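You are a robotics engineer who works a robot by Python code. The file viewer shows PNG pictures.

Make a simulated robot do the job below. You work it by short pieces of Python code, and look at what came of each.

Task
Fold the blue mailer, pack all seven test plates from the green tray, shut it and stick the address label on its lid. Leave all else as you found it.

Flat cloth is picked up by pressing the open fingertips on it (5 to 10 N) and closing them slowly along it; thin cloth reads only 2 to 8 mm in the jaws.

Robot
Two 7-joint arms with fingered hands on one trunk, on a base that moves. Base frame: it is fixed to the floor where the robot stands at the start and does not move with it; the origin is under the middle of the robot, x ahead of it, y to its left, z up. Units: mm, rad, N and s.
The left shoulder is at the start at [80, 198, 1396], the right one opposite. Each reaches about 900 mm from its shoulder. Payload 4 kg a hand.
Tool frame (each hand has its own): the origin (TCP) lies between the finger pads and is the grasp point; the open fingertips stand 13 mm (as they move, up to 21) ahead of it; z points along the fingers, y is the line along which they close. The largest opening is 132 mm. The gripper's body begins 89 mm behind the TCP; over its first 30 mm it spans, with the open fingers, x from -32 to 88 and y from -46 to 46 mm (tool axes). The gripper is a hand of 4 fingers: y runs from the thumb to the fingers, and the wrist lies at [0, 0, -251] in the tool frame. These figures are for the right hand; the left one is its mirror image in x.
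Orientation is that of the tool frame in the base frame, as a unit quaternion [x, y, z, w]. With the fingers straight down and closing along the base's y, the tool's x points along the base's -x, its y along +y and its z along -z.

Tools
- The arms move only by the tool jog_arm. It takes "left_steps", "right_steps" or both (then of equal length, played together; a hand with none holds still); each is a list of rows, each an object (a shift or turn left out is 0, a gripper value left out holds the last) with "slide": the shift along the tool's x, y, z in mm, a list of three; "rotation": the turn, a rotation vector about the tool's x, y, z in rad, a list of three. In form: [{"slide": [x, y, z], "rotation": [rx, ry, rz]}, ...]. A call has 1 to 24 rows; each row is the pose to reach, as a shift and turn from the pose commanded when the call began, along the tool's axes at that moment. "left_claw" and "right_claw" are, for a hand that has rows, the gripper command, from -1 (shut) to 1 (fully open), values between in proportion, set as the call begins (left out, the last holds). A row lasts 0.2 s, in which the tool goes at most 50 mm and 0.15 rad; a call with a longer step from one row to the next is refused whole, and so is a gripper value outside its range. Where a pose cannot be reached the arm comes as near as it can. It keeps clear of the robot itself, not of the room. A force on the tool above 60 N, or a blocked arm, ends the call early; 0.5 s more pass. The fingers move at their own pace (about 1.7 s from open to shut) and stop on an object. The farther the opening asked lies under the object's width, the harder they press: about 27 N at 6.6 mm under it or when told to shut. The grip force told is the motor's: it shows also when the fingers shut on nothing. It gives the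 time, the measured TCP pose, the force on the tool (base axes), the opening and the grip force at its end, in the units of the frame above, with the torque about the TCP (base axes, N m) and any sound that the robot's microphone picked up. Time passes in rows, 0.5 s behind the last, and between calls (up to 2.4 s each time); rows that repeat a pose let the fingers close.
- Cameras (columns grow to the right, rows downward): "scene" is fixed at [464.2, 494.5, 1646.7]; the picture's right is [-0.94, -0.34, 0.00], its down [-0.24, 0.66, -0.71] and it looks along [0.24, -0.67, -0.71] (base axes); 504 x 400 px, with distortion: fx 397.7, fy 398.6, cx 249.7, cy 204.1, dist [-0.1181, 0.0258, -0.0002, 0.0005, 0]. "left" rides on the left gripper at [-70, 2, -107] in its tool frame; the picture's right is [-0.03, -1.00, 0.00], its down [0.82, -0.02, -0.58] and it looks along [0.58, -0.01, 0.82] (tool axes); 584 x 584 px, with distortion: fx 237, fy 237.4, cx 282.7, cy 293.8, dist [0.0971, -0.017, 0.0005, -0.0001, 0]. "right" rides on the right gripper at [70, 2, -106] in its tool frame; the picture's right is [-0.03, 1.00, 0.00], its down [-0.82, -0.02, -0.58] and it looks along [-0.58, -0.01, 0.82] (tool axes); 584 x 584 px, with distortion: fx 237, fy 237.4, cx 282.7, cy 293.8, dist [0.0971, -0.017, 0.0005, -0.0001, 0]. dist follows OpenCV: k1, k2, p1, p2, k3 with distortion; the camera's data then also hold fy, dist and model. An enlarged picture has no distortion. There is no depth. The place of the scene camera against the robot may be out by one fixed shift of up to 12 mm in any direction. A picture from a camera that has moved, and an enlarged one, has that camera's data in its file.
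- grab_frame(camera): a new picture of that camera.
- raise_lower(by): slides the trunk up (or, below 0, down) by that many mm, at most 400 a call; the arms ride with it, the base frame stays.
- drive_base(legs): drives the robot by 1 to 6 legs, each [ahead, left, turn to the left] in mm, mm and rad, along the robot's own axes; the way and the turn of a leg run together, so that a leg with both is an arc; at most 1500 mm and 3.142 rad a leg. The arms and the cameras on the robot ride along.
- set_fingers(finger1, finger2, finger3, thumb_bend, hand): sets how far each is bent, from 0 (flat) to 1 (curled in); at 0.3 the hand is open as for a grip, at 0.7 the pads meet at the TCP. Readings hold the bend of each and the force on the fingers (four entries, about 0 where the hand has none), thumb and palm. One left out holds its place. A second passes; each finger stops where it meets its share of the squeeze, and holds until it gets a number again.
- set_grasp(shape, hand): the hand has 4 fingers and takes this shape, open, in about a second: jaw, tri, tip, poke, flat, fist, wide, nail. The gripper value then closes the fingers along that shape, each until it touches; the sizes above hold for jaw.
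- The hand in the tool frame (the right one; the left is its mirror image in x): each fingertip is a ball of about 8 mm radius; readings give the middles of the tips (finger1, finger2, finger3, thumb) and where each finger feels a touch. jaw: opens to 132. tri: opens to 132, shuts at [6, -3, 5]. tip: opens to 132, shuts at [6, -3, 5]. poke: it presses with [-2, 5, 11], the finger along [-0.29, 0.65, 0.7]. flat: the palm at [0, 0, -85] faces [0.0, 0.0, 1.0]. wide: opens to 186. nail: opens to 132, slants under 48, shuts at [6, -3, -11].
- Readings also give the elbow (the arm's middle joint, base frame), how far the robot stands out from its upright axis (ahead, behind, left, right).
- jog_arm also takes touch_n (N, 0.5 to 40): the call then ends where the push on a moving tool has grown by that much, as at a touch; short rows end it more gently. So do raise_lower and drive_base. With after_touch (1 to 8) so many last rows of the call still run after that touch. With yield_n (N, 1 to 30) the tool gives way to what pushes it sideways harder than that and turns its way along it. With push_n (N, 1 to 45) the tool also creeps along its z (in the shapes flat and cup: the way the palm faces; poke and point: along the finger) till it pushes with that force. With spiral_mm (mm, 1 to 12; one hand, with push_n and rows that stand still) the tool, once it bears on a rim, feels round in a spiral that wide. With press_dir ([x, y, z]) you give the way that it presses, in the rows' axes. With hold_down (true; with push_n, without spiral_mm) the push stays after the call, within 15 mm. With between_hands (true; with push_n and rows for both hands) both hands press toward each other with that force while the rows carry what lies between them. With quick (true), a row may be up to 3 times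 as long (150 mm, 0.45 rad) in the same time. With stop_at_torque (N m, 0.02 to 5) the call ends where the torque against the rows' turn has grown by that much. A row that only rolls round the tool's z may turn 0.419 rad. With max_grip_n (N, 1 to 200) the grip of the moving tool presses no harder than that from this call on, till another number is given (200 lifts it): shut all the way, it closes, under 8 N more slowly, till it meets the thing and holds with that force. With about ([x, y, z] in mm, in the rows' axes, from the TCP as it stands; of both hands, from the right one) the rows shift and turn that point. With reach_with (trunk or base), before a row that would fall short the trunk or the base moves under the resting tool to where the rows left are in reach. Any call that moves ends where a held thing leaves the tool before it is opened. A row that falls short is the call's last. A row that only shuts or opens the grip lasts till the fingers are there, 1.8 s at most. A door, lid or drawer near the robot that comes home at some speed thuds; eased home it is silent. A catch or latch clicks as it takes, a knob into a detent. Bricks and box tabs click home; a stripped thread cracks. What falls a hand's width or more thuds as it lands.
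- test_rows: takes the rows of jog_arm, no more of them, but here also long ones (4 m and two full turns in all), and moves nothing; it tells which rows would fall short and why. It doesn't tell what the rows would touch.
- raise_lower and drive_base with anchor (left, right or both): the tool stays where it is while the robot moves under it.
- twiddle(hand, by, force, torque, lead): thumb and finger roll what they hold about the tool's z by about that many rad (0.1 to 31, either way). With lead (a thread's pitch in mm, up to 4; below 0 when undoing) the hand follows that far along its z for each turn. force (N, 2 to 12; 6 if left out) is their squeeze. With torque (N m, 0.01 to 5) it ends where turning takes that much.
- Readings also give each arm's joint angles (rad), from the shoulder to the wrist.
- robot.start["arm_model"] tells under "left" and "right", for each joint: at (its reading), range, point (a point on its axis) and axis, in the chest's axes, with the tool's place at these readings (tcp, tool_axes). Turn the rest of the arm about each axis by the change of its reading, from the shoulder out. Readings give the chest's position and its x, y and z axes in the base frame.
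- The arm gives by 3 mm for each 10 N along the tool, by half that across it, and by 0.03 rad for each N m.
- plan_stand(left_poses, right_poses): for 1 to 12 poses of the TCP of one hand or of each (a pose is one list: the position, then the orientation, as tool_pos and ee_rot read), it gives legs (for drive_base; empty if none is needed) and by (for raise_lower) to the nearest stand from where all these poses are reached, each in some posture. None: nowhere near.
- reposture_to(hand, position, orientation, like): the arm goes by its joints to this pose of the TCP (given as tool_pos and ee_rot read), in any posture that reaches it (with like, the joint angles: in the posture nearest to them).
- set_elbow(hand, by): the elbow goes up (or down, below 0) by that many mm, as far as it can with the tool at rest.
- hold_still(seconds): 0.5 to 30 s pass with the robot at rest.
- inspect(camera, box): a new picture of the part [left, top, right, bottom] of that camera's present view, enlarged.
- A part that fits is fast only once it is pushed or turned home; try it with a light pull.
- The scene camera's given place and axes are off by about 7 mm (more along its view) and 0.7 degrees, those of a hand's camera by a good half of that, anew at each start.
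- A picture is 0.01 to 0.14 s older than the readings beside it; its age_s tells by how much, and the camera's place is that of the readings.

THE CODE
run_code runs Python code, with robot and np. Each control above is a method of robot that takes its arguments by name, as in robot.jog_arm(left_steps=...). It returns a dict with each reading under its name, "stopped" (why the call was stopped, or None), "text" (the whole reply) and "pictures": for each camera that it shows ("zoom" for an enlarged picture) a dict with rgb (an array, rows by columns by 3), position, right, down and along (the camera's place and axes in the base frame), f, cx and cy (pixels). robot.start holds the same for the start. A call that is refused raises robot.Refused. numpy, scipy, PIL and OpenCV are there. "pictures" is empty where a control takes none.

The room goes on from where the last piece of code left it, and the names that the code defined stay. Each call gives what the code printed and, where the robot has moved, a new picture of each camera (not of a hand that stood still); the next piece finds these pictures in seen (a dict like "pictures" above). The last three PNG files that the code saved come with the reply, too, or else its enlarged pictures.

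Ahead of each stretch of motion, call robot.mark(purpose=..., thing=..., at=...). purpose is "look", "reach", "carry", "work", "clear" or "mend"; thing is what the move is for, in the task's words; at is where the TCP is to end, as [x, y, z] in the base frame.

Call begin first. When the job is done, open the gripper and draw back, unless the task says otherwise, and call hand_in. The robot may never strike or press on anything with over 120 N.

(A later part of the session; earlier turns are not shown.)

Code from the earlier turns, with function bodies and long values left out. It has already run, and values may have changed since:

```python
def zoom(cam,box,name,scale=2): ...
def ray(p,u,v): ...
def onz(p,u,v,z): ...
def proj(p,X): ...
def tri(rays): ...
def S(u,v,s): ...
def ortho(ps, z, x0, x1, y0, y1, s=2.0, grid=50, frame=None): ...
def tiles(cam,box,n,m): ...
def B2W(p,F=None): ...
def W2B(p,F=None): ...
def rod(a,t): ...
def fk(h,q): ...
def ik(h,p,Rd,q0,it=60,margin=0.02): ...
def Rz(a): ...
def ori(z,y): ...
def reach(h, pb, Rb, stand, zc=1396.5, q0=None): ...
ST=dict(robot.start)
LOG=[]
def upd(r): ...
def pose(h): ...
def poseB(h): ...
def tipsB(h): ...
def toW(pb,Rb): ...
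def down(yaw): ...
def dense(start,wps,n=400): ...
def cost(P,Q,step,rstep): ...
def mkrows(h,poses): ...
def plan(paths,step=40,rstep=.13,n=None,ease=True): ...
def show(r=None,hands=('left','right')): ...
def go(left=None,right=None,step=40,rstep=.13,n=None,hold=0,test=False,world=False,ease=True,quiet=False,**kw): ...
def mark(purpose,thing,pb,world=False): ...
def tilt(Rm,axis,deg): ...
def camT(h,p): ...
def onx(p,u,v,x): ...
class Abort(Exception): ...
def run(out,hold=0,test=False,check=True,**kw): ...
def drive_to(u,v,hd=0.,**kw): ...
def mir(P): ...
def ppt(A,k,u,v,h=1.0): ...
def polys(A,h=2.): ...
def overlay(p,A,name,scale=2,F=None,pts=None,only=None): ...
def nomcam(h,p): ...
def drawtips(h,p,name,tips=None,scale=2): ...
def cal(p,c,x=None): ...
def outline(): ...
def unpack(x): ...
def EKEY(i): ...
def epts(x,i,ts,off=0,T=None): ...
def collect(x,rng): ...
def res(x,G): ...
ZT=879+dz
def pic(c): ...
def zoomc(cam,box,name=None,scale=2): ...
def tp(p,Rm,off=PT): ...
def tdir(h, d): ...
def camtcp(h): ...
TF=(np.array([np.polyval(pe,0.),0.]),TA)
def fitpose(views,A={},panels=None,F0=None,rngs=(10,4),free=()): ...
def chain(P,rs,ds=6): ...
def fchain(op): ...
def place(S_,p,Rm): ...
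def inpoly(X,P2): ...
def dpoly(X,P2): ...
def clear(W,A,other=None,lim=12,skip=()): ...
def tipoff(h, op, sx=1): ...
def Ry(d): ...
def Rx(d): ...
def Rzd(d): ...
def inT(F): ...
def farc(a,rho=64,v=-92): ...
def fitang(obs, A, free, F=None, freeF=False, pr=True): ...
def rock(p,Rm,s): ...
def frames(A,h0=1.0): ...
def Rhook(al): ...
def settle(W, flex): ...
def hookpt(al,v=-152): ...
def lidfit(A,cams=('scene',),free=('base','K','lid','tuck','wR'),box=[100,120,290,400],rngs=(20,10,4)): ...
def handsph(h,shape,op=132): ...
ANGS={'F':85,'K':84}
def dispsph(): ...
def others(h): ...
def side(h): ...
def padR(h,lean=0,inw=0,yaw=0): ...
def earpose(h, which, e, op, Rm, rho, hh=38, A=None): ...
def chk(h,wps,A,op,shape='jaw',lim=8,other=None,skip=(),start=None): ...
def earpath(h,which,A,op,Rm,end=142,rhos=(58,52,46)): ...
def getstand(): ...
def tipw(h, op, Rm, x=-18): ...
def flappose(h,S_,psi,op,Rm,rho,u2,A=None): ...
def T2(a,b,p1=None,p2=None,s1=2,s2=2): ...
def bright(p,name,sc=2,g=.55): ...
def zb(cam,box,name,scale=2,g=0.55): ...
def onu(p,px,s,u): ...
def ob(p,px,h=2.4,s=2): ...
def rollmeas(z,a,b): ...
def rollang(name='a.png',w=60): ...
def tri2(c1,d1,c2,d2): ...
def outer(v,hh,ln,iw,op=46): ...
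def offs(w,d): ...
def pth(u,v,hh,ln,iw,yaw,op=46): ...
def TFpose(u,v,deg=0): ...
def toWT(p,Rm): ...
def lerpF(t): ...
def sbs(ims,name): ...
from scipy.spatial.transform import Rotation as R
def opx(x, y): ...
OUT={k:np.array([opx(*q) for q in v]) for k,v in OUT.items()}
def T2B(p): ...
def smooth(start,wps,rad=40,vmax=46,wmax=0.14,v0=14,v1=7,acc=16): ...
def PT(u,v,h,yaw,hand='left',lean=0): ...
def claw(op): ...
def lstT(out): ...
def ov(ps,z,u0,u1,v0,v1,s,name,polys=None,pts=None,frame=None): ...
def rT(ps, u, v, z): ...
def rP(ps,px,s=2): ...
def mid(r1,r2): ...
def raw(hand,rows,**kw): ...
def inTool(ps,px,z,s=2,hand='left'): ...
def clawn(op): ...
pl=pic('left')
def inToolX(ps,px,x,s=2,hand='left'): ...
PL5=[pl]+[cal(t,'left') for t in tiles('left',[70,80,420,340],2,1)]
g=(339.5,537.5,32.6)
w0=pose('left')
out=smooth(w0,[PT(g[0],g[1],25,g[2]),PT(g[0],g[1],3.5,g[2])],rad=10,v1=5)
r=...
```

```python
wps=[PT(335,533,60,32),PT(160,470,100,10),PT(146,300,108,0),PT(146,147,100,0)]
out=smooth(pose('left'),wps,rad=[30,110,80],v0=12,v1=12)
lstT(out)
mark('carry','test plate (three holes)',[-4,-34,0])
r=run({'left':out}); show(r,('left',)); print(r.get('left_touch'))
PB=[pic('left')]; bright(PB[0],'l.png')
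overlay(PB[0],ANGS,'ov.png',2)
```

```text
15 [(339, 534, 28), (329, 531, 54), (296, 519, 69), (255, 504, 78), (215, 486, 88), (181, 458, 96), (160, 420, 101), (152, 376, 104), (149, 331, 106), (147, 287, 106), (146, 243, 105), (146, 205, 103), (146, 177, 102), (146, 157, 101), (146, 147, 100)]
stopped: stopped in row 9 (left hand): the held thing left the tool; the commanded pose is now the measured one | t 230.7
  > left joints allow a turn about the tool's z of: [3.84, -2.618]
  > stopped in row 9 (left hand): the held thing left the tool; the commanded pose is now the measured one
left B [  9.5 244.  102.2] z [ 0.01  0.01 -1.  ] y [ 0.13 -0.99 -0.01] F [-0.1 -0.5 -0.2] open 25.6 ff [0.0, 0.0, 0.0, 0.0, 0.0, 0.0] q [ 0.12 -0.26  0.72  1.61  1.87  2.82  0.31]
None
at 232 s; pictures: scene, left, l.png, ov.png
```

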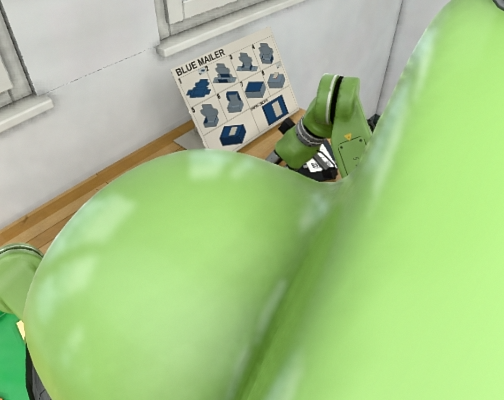

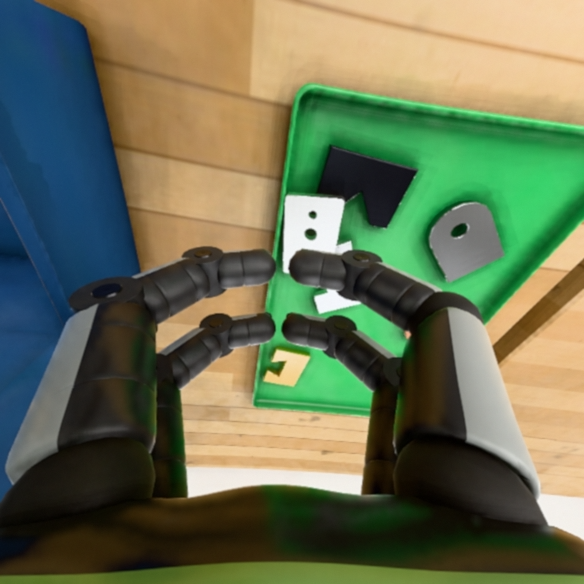

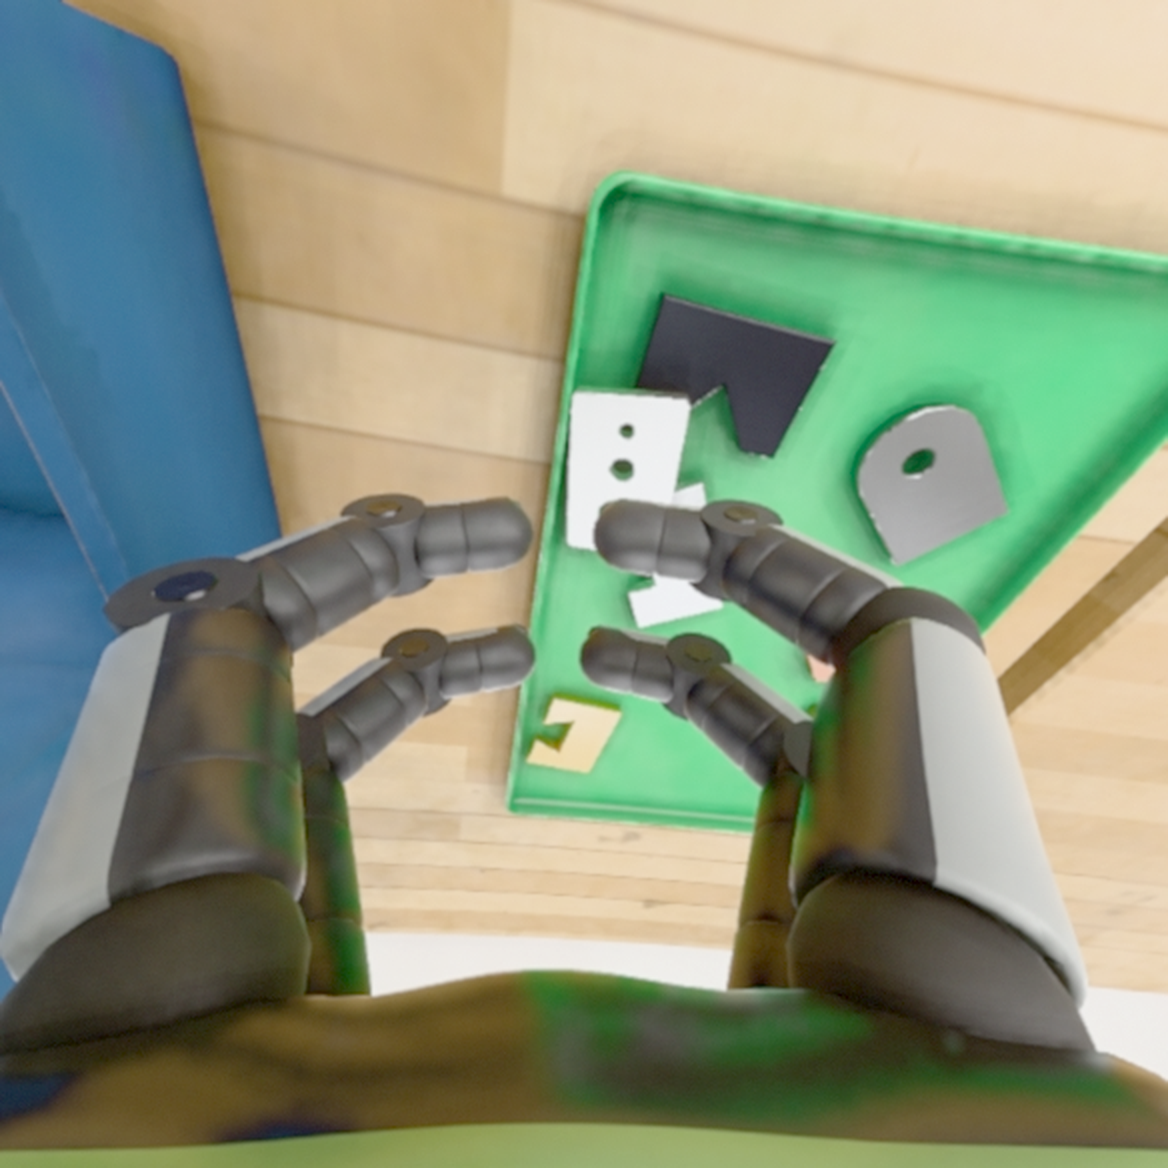

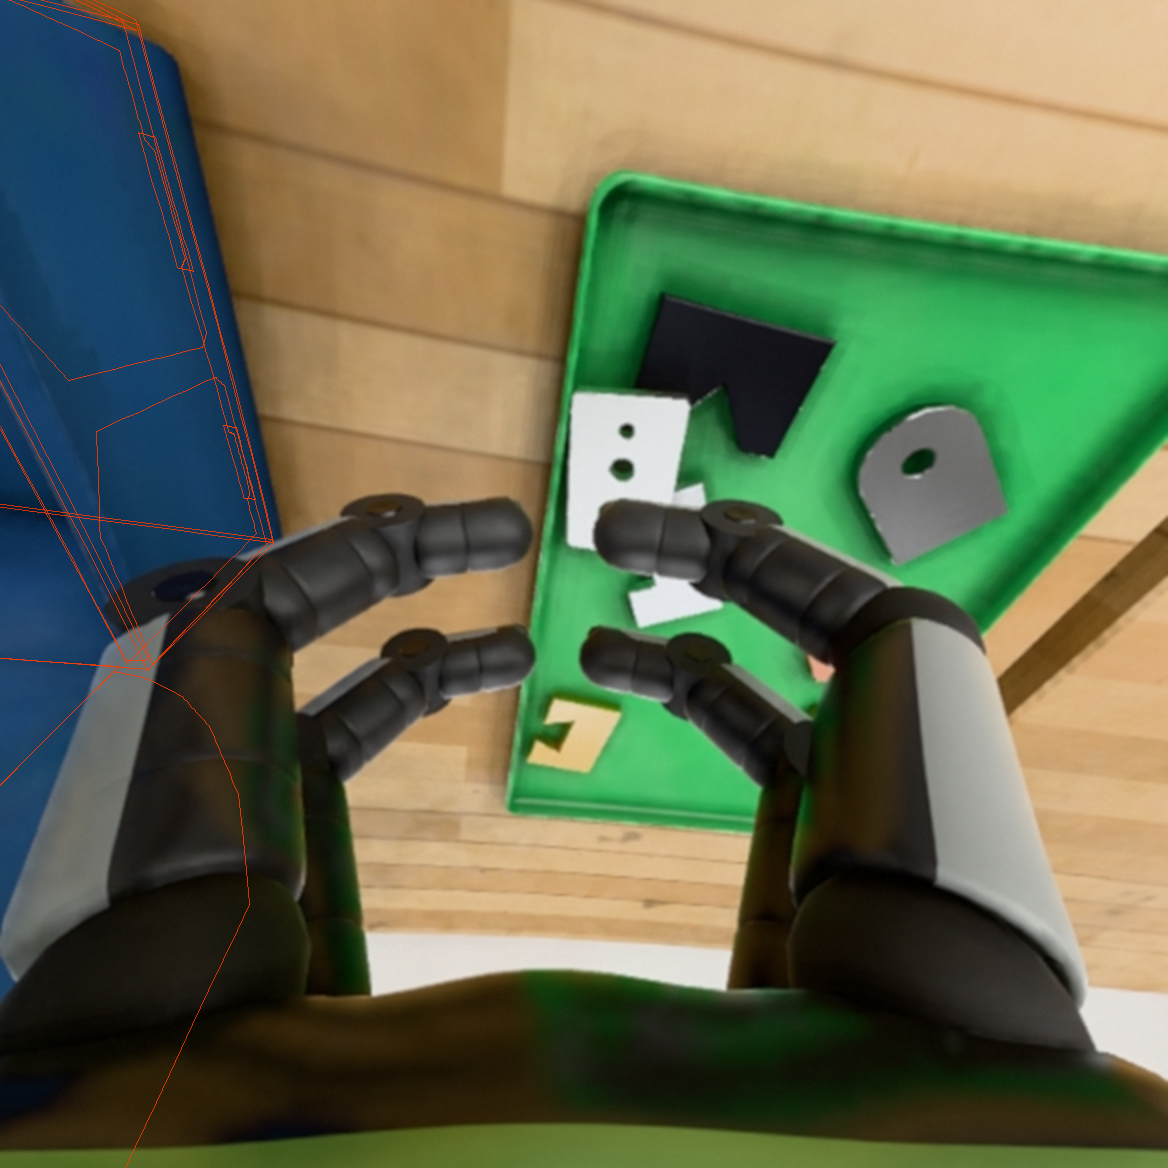

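```python
print(LOG[-1]['text'][:300]); print([l for l in LOG[-1]['text'].split('\n') if 'heard' in l])
a=zb('left',[260,130,440,330],'a.png',2,0.6)
PL6=[pic('left')]+[cal(t,'left') for t in tiles('left',[250,70,520,430],1,2)]
ov(PL6[1:],ZT+10.4,60,400,410,660,3,'o.png',OUT)
pr=pic('right'); overlay(pr,ANGS,'ov.png',2)
```

```text
time: 230.7
left_tool_pos: [846.7, 329.9, 982.1]
left_ee_rot: [0.991, -0.13, 0.008, -0.003]
left_force: [-0.3, -0.4, -0.2]
left_moment: [-0.01, -0.01, 0.0]
left_opening: 25.6
left_gripper_force: 0.0
left_shape: nail
left_bend: [0.68, 0.68, 0.68, 0.53]
left_finger forces: [0.0, 0.0, 0.0, 0.0, 0.0, 0.
[]
at 232 s; pictures: a.png, o.png, ov.png
```

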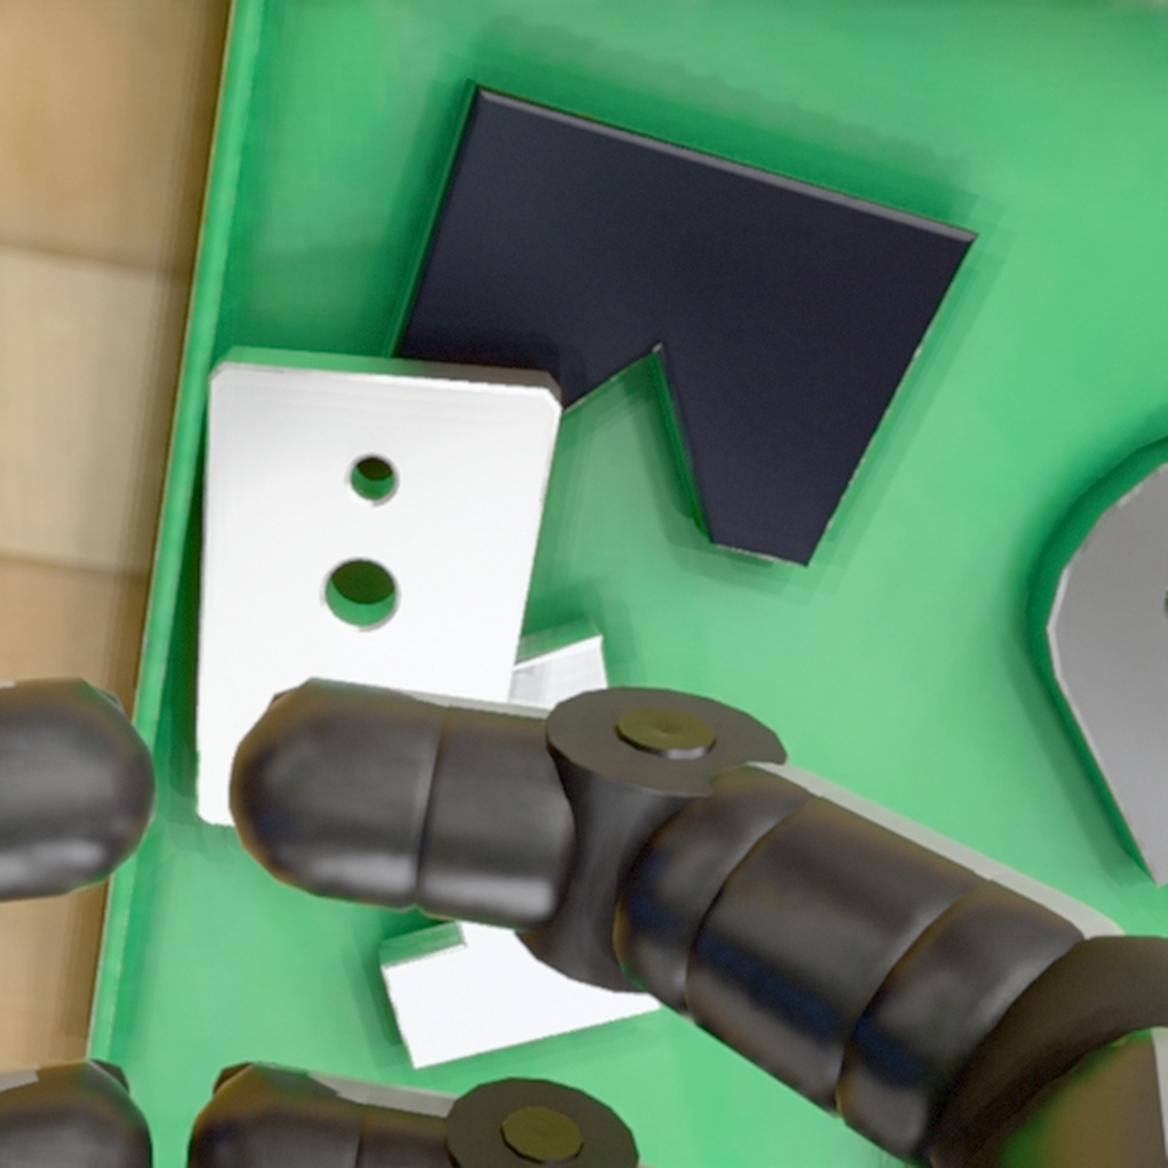

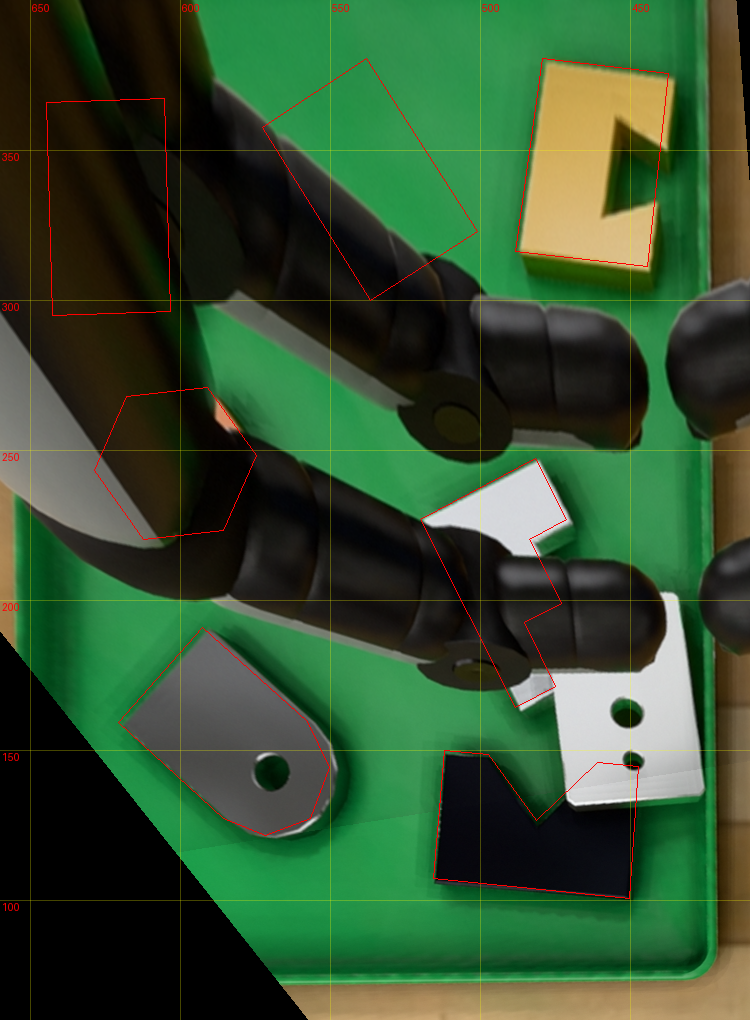

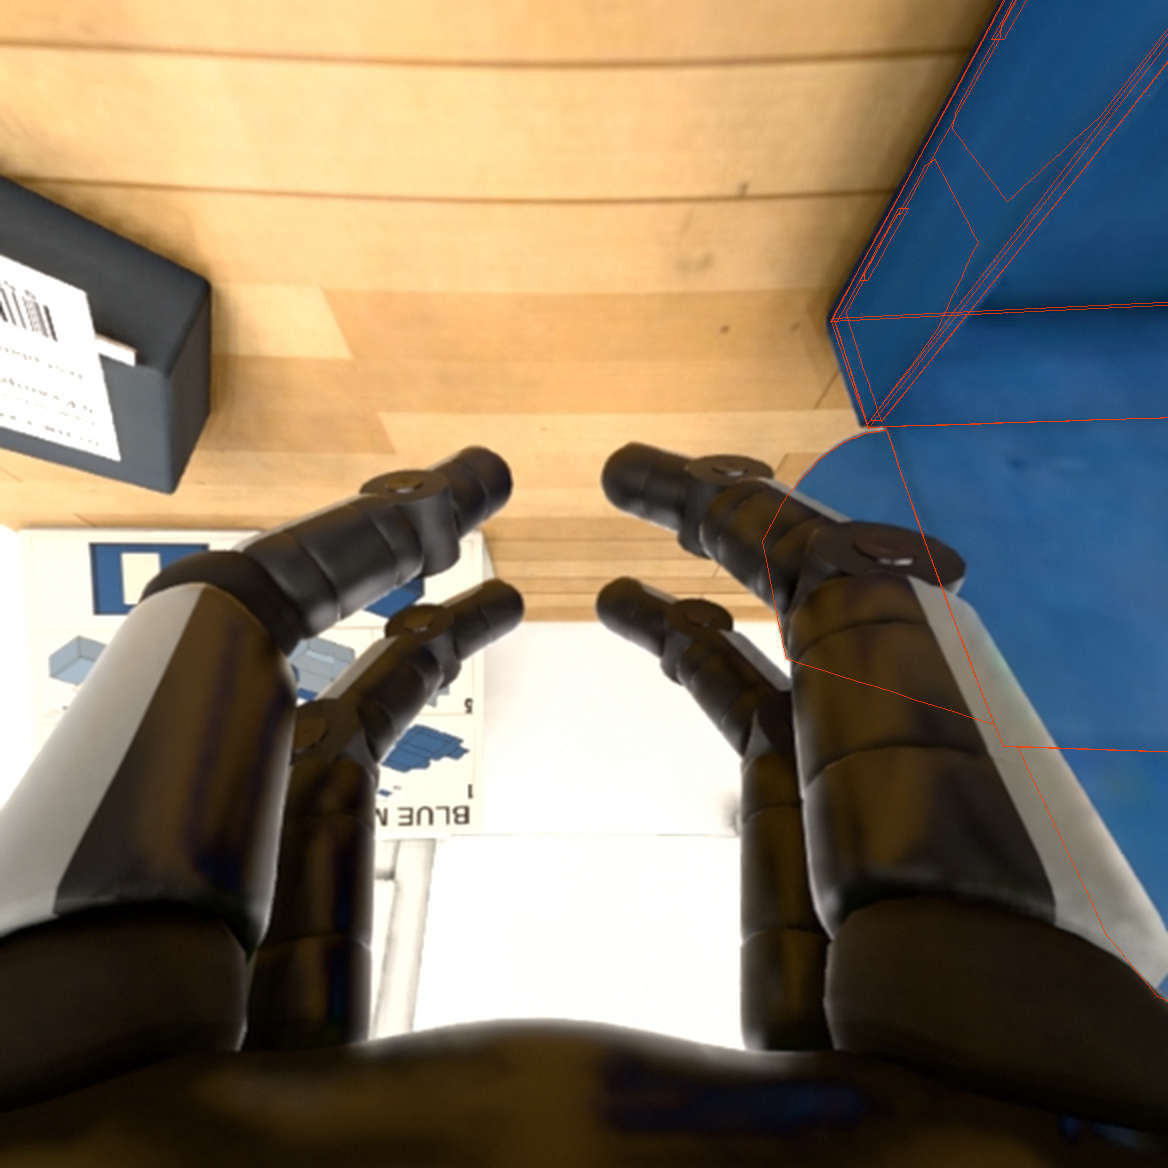

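```python
b=zb('left',[0,0,200,300],'b.png',2,0.6)
overlay(b,ANGS,'ov.png',2)
pl=pic('left'); print(pl['position'], PL6[0]['position'], PB[0]['position'], b['position'], pl.get('age_s'))
```

```text
[ 778.46388049  347.19536406 1082.65139729] [ 778.46388049  347.19536406 1082.65139729] [ 778.67604985  346.99856919 1082.15821561] [ 778.46388049  347.19536406 1082.65139729] 0.021
at 232 s; pictures: b.png, ov.png
```

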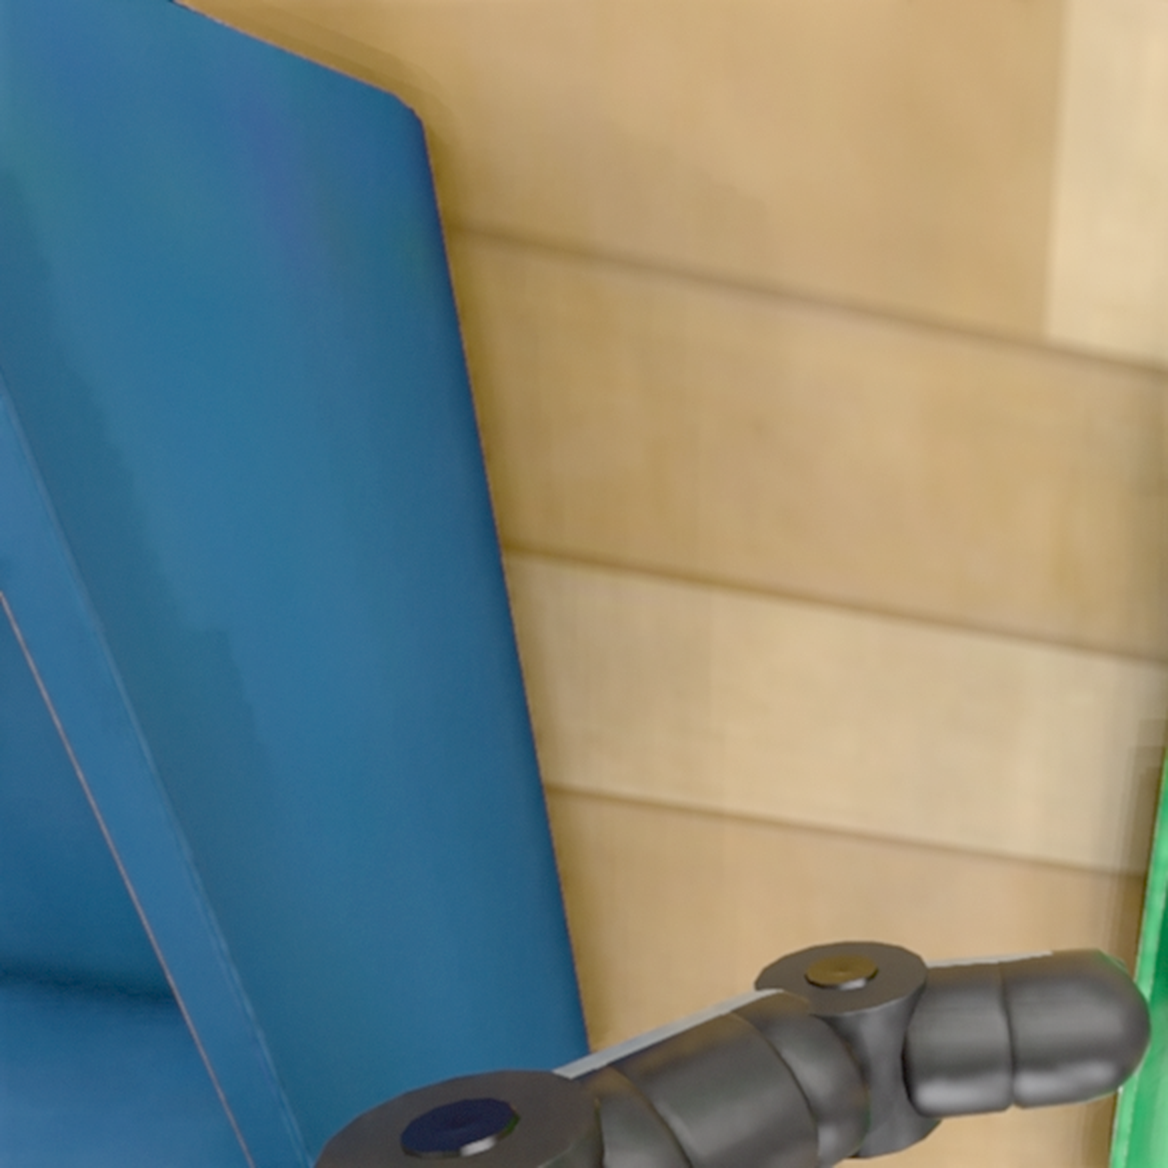

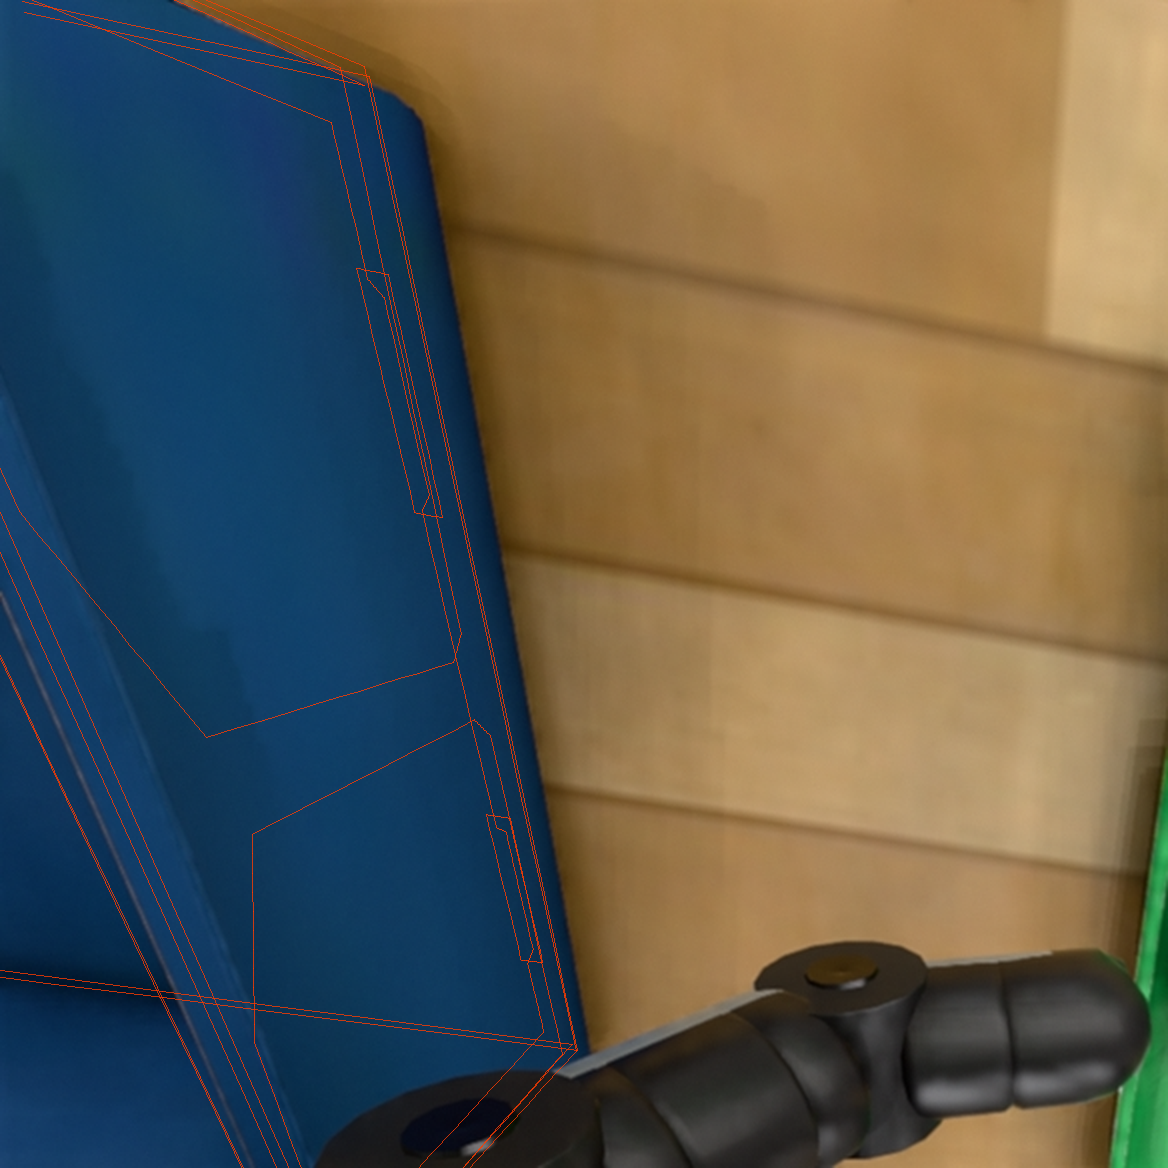

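```python
for px in [(405,100),(426,130),(506,560),(588,1045)]: print('L bottom',np.round(ob(b,px,1.5,2),1))
for px in [(2,597),(250,1163)]: print('L inner crease',np.round(ob(b,px,83.5,2),1))
c=zb('right',[390,0,584,240],'c.png',2,0.6)
overlay(c,ANGS,'ov.png',2)
```

```text
L bottom [-77.3 123.3   1.5]
L bottom [-74.6 125.4   1.5]
L bottom [-20.8 124.7   1.5]
L bottom [ 77.3 121.7   1.5]
L inner crease [-25.  117.2  83.5]
L inner crease [ 49.6 115.4  83.5]
at 232 s; pictures: c.png, ov.png
```

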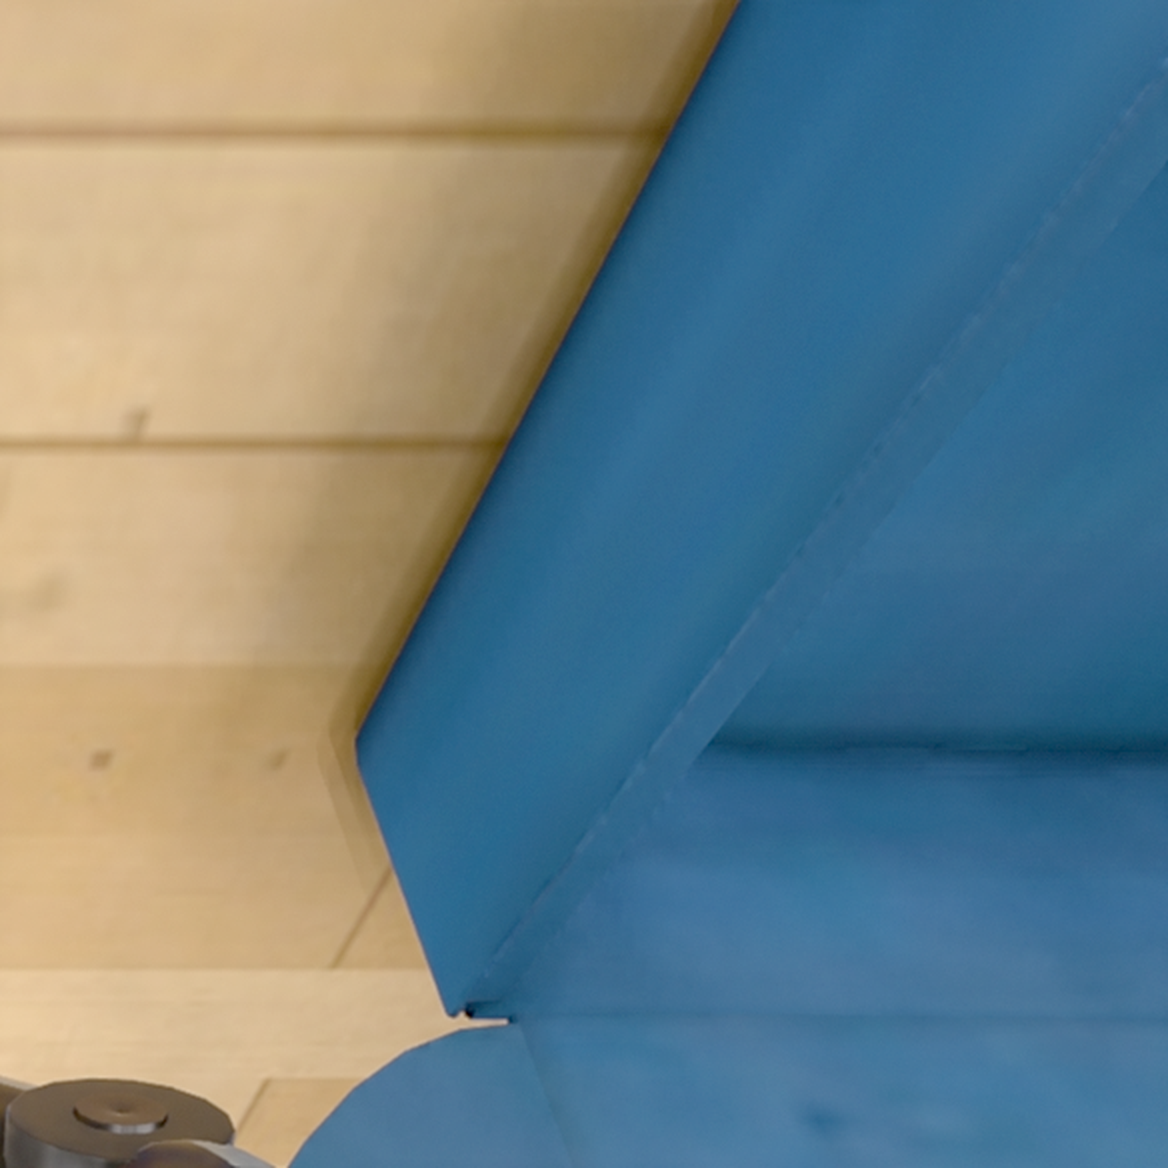

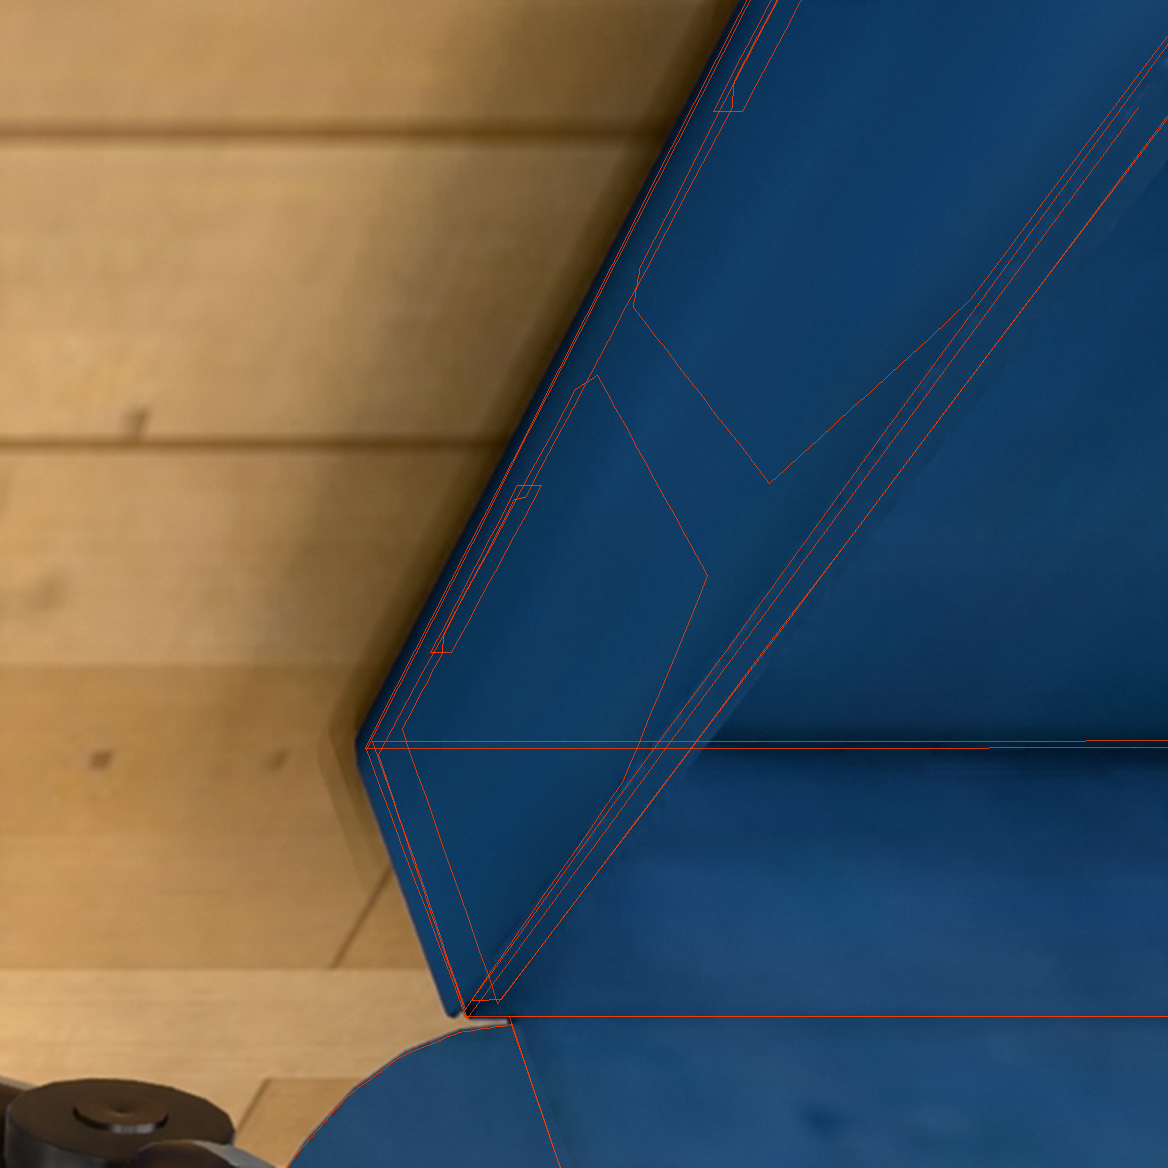

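```python
for px in [(737,2),(357,738)]: print('R bottom',np.round(ob(c,px,1.5,2),1))
for px in [(1165,170),(715,740)]: print('R inner crease',np.round(ob(c,px,83.5,2),1))
for px in [(510,1019)]: print('R lid corner',np.round(ob(c,px,82,2),1))
from scipy.optimize import least_squares
# plate model: long axis s (near end 0 .. 68.5), width 42.7
def fitplate(obs,x0):
    def res(x):
        Rm=R.from_euler('zyx',x[3:],degrees=True).as_matrix(); e=[]
        for ps,px,m in obs:
            X=B2W(Rm@np.array(m,float)+x[:3],TF); c_,d=rP(ps,px); v_=X-c_; e+=list(np.cross(v_,d))
        return e
    s=least_squares(res,x0); return s.x,np.abs(s.fun).max()
# holes along the axis, from earlier: centre (340.6,536.7); holes at -21.4,-5.5,+17.5
obs=[(a,(374,479),(-21.4,0,0)),(a,(362,594),(-5.5,0,0)),(a,(209,366),(-34.2,-21.35,0)),(a,(563,390),(-34.2,21.35,0)),(a,(196,822),(34.2,-21.35,0))]
for r0 in (0,10,-10):
    x,e=fitplate(obs,[167,452,17,7,0,r0]); print(np.round(x,1),round(e,2))
Rm=R.from_euler('zyx',x[3:],degrees=True).as_matrix()
for m in [(-34.2,-21.35,0),(-34.2,21.35,0),(34.2,21.35,0),(34.2,-21.35,0)]: print(np.round(Rm@np.array(m)+x[:3],1))
```

```text
R bottom [ -37.  -120.4    1.5]
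R bottom [  76.7 -122.2    1.5]
R inner crease [ -46.1 -110.9   83.5]
R inner crease [  20.6 -112.2   83.5]
R lid corner [  80.8 -109.1   82. ]
[164.5 450.1  19.    7.3   5.9   6.4] 0.13
[164.5 450.1  19.    7.3   5.9   6.4] 0.13
[164.5 450.1  19.    7.3   5.9   6.4] 0.13
[133.5 424.4  19.4]
[128.1 466.5  24.6]
[195.6 475.9  18.7]
[200.9 433.8  13.4]
at 232 s; pictures: none, as the robot has not moved
```

```python
BF=TFpose(150,181.5,-1.2)
import cv2
OUT['holes']=np.array([[133.5,424.4],[128.1,466.5],[195.6,475.9],[200.9,433.8]])
TOP={k:10.4 for k in OUT}; TOP['holes']=20
RIM={'rimR':np.array([[73,422],[430,424],[430,427],[73,425]],float),'rimN':np.array([[73,422],[76.5,422],[76.5,657],[73,657]],float),'rimL':np.array([[73,652],[430,654],[430,657],[73,655]],float),'rimF':np.array([[426,422],[430,422],[430,657],[426,657]],float)}
def fing(shape,op):
    t=op/2+8
    ch=[(t,-11,8),(t+19.5,-20,9),(t+28,-53,11)] if shape=='nail' else [(t,5,8),(fchain(op)[2][0],fchain(op)[2][1],9),(fchain(op)[1][0],fchain(op)[1][1],11)]
    ch=np.array(ch,float); pts=np.vstack([np.linspace(ch[0],ch[1],7),np.linspace(ch[1],ch[2],6)[1:]])
    return {(sx,sy):np.c_[np.full(len(pts),18*sx),pts[:,0]*sy,pts[:,1],pts[:,2]] for sx in (-1,1) for sy in (-1,1)}
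def clr(u,v,h,yaw,shape,op,gone=()):
    Rm=padR('left',0,0,yaw); res={}
    for key,P_ in fing(shape,op).items():
        X=P_[:,:3]@Rm.T+np.array([u,v,h])
        for k,poly in {**OUT,**RIM}.items():
            if k in gone: continue
            top=TOP.get(k,15)
            for x,r_ in zip(X,P_[:,3]):
                d=max(0,-cv2.pointPolygonTest(poly.astype(np.float32),(float(x[0]),float(x[1])),True))
                dd=np.hypot(d,max(0,x[2]-top))-r_
                if dd<res.get((k,key),8): res[(k,key)]=round(float(dd),1)
    return res
OUT['dee']=np.array([[159.1,620.5],[190.5,591.8],[159,555.5],[143.5,548],[128,554.5],[121,571],[127.3,585.3]])
ax=np.array([np.cos(np.radians(48.3)),np.sin(np.radians(48.3))]); e0=(OUT['dee'][0]+OUT['dee'][1])/2
cD=e0-28*ax; print(cD, clr(cD[0],cD[1],1.2,48.3,'nail',48))
ov(PL6[1:],ZT+10.4,100,220,520,640,8,'o.png',OUT,[(cD+s1*18*ax+s2*32*np.array([-ax[1],ax[0]]),8) for s1 in (-1,1) for s2 in (-1,1)])
```

```text
[156.17355007 585.2441309 ] {('dee', (-1, -1)): 2.6, ('dee', (-1, 1)): 2.3, ('dee', (1, -1)): 2.8, ('dee', (1, 1)): 2.8}
at 232 s; pictures: o.png
```

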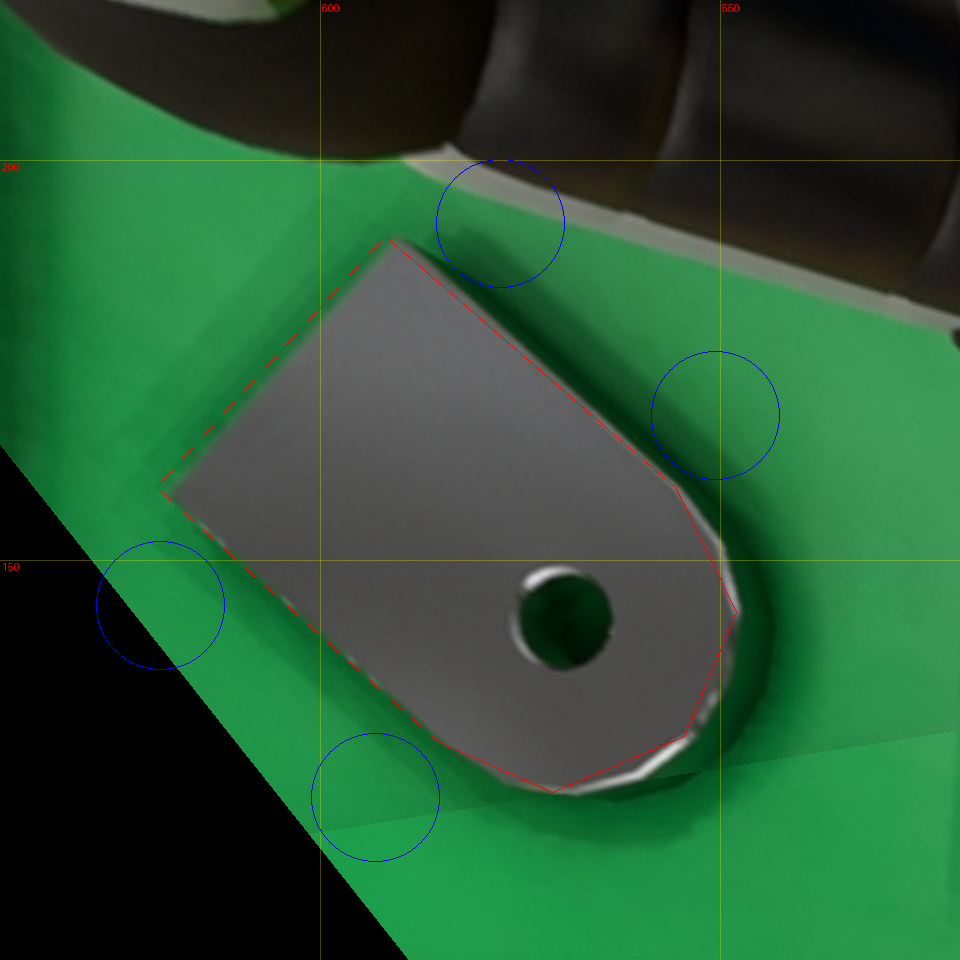

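```python
upd(robot.hold_still(seconds=0.5)) if False else None
g=(156.2,584.8,48.3)
mark('reach','test plate (D-shaped)',T2B([g[0],g[1],1.5]))
out=smooth(pose('left'),[PT(g[0],g[1],70,g[2]),PT(g[0],g[1],6,g[2])],rad=45,v1=6)
lstT(out)
r=run({'left':out},left_claw=clawn(48),max_grip_n=200); show(r,('left',)); print(np.round(W2B(pose('left')[0],TF),1))
a=zb('left',[170,170,400,400],'a.png',2,0.7)
PL7=[pic('left')]; bright(PL7[0],'l.png')
```

```text
10 [(159, 434, 100), (159, 454, 96), (158, 483, 90), (158, 513, 84), (157, 543, 78), (157, 563, 71), (156, 579, 53), (156, 585, 29), (156, 585, 13), (156, 585, 6)]
stopped: None | t 233.9
  > left joints allow a turn about the tool's z of: [4.189, -1.92]
left B [ -3.3 402.5   5. ] z [ 0.  0. -1.] y [ 0.76 -0.66 -0.  ] F [-0.4 -0.6  0. ] open 48.9 ff [0.0, 0.1, 0.1, 0.1, 0.0, 0.1] q [0.54 0.11 0.16 1.55 2.31 2.28 1.04]
[155.1 584.    5. ]
at 234 s; pictures: scene, left, a.png, l.png
```

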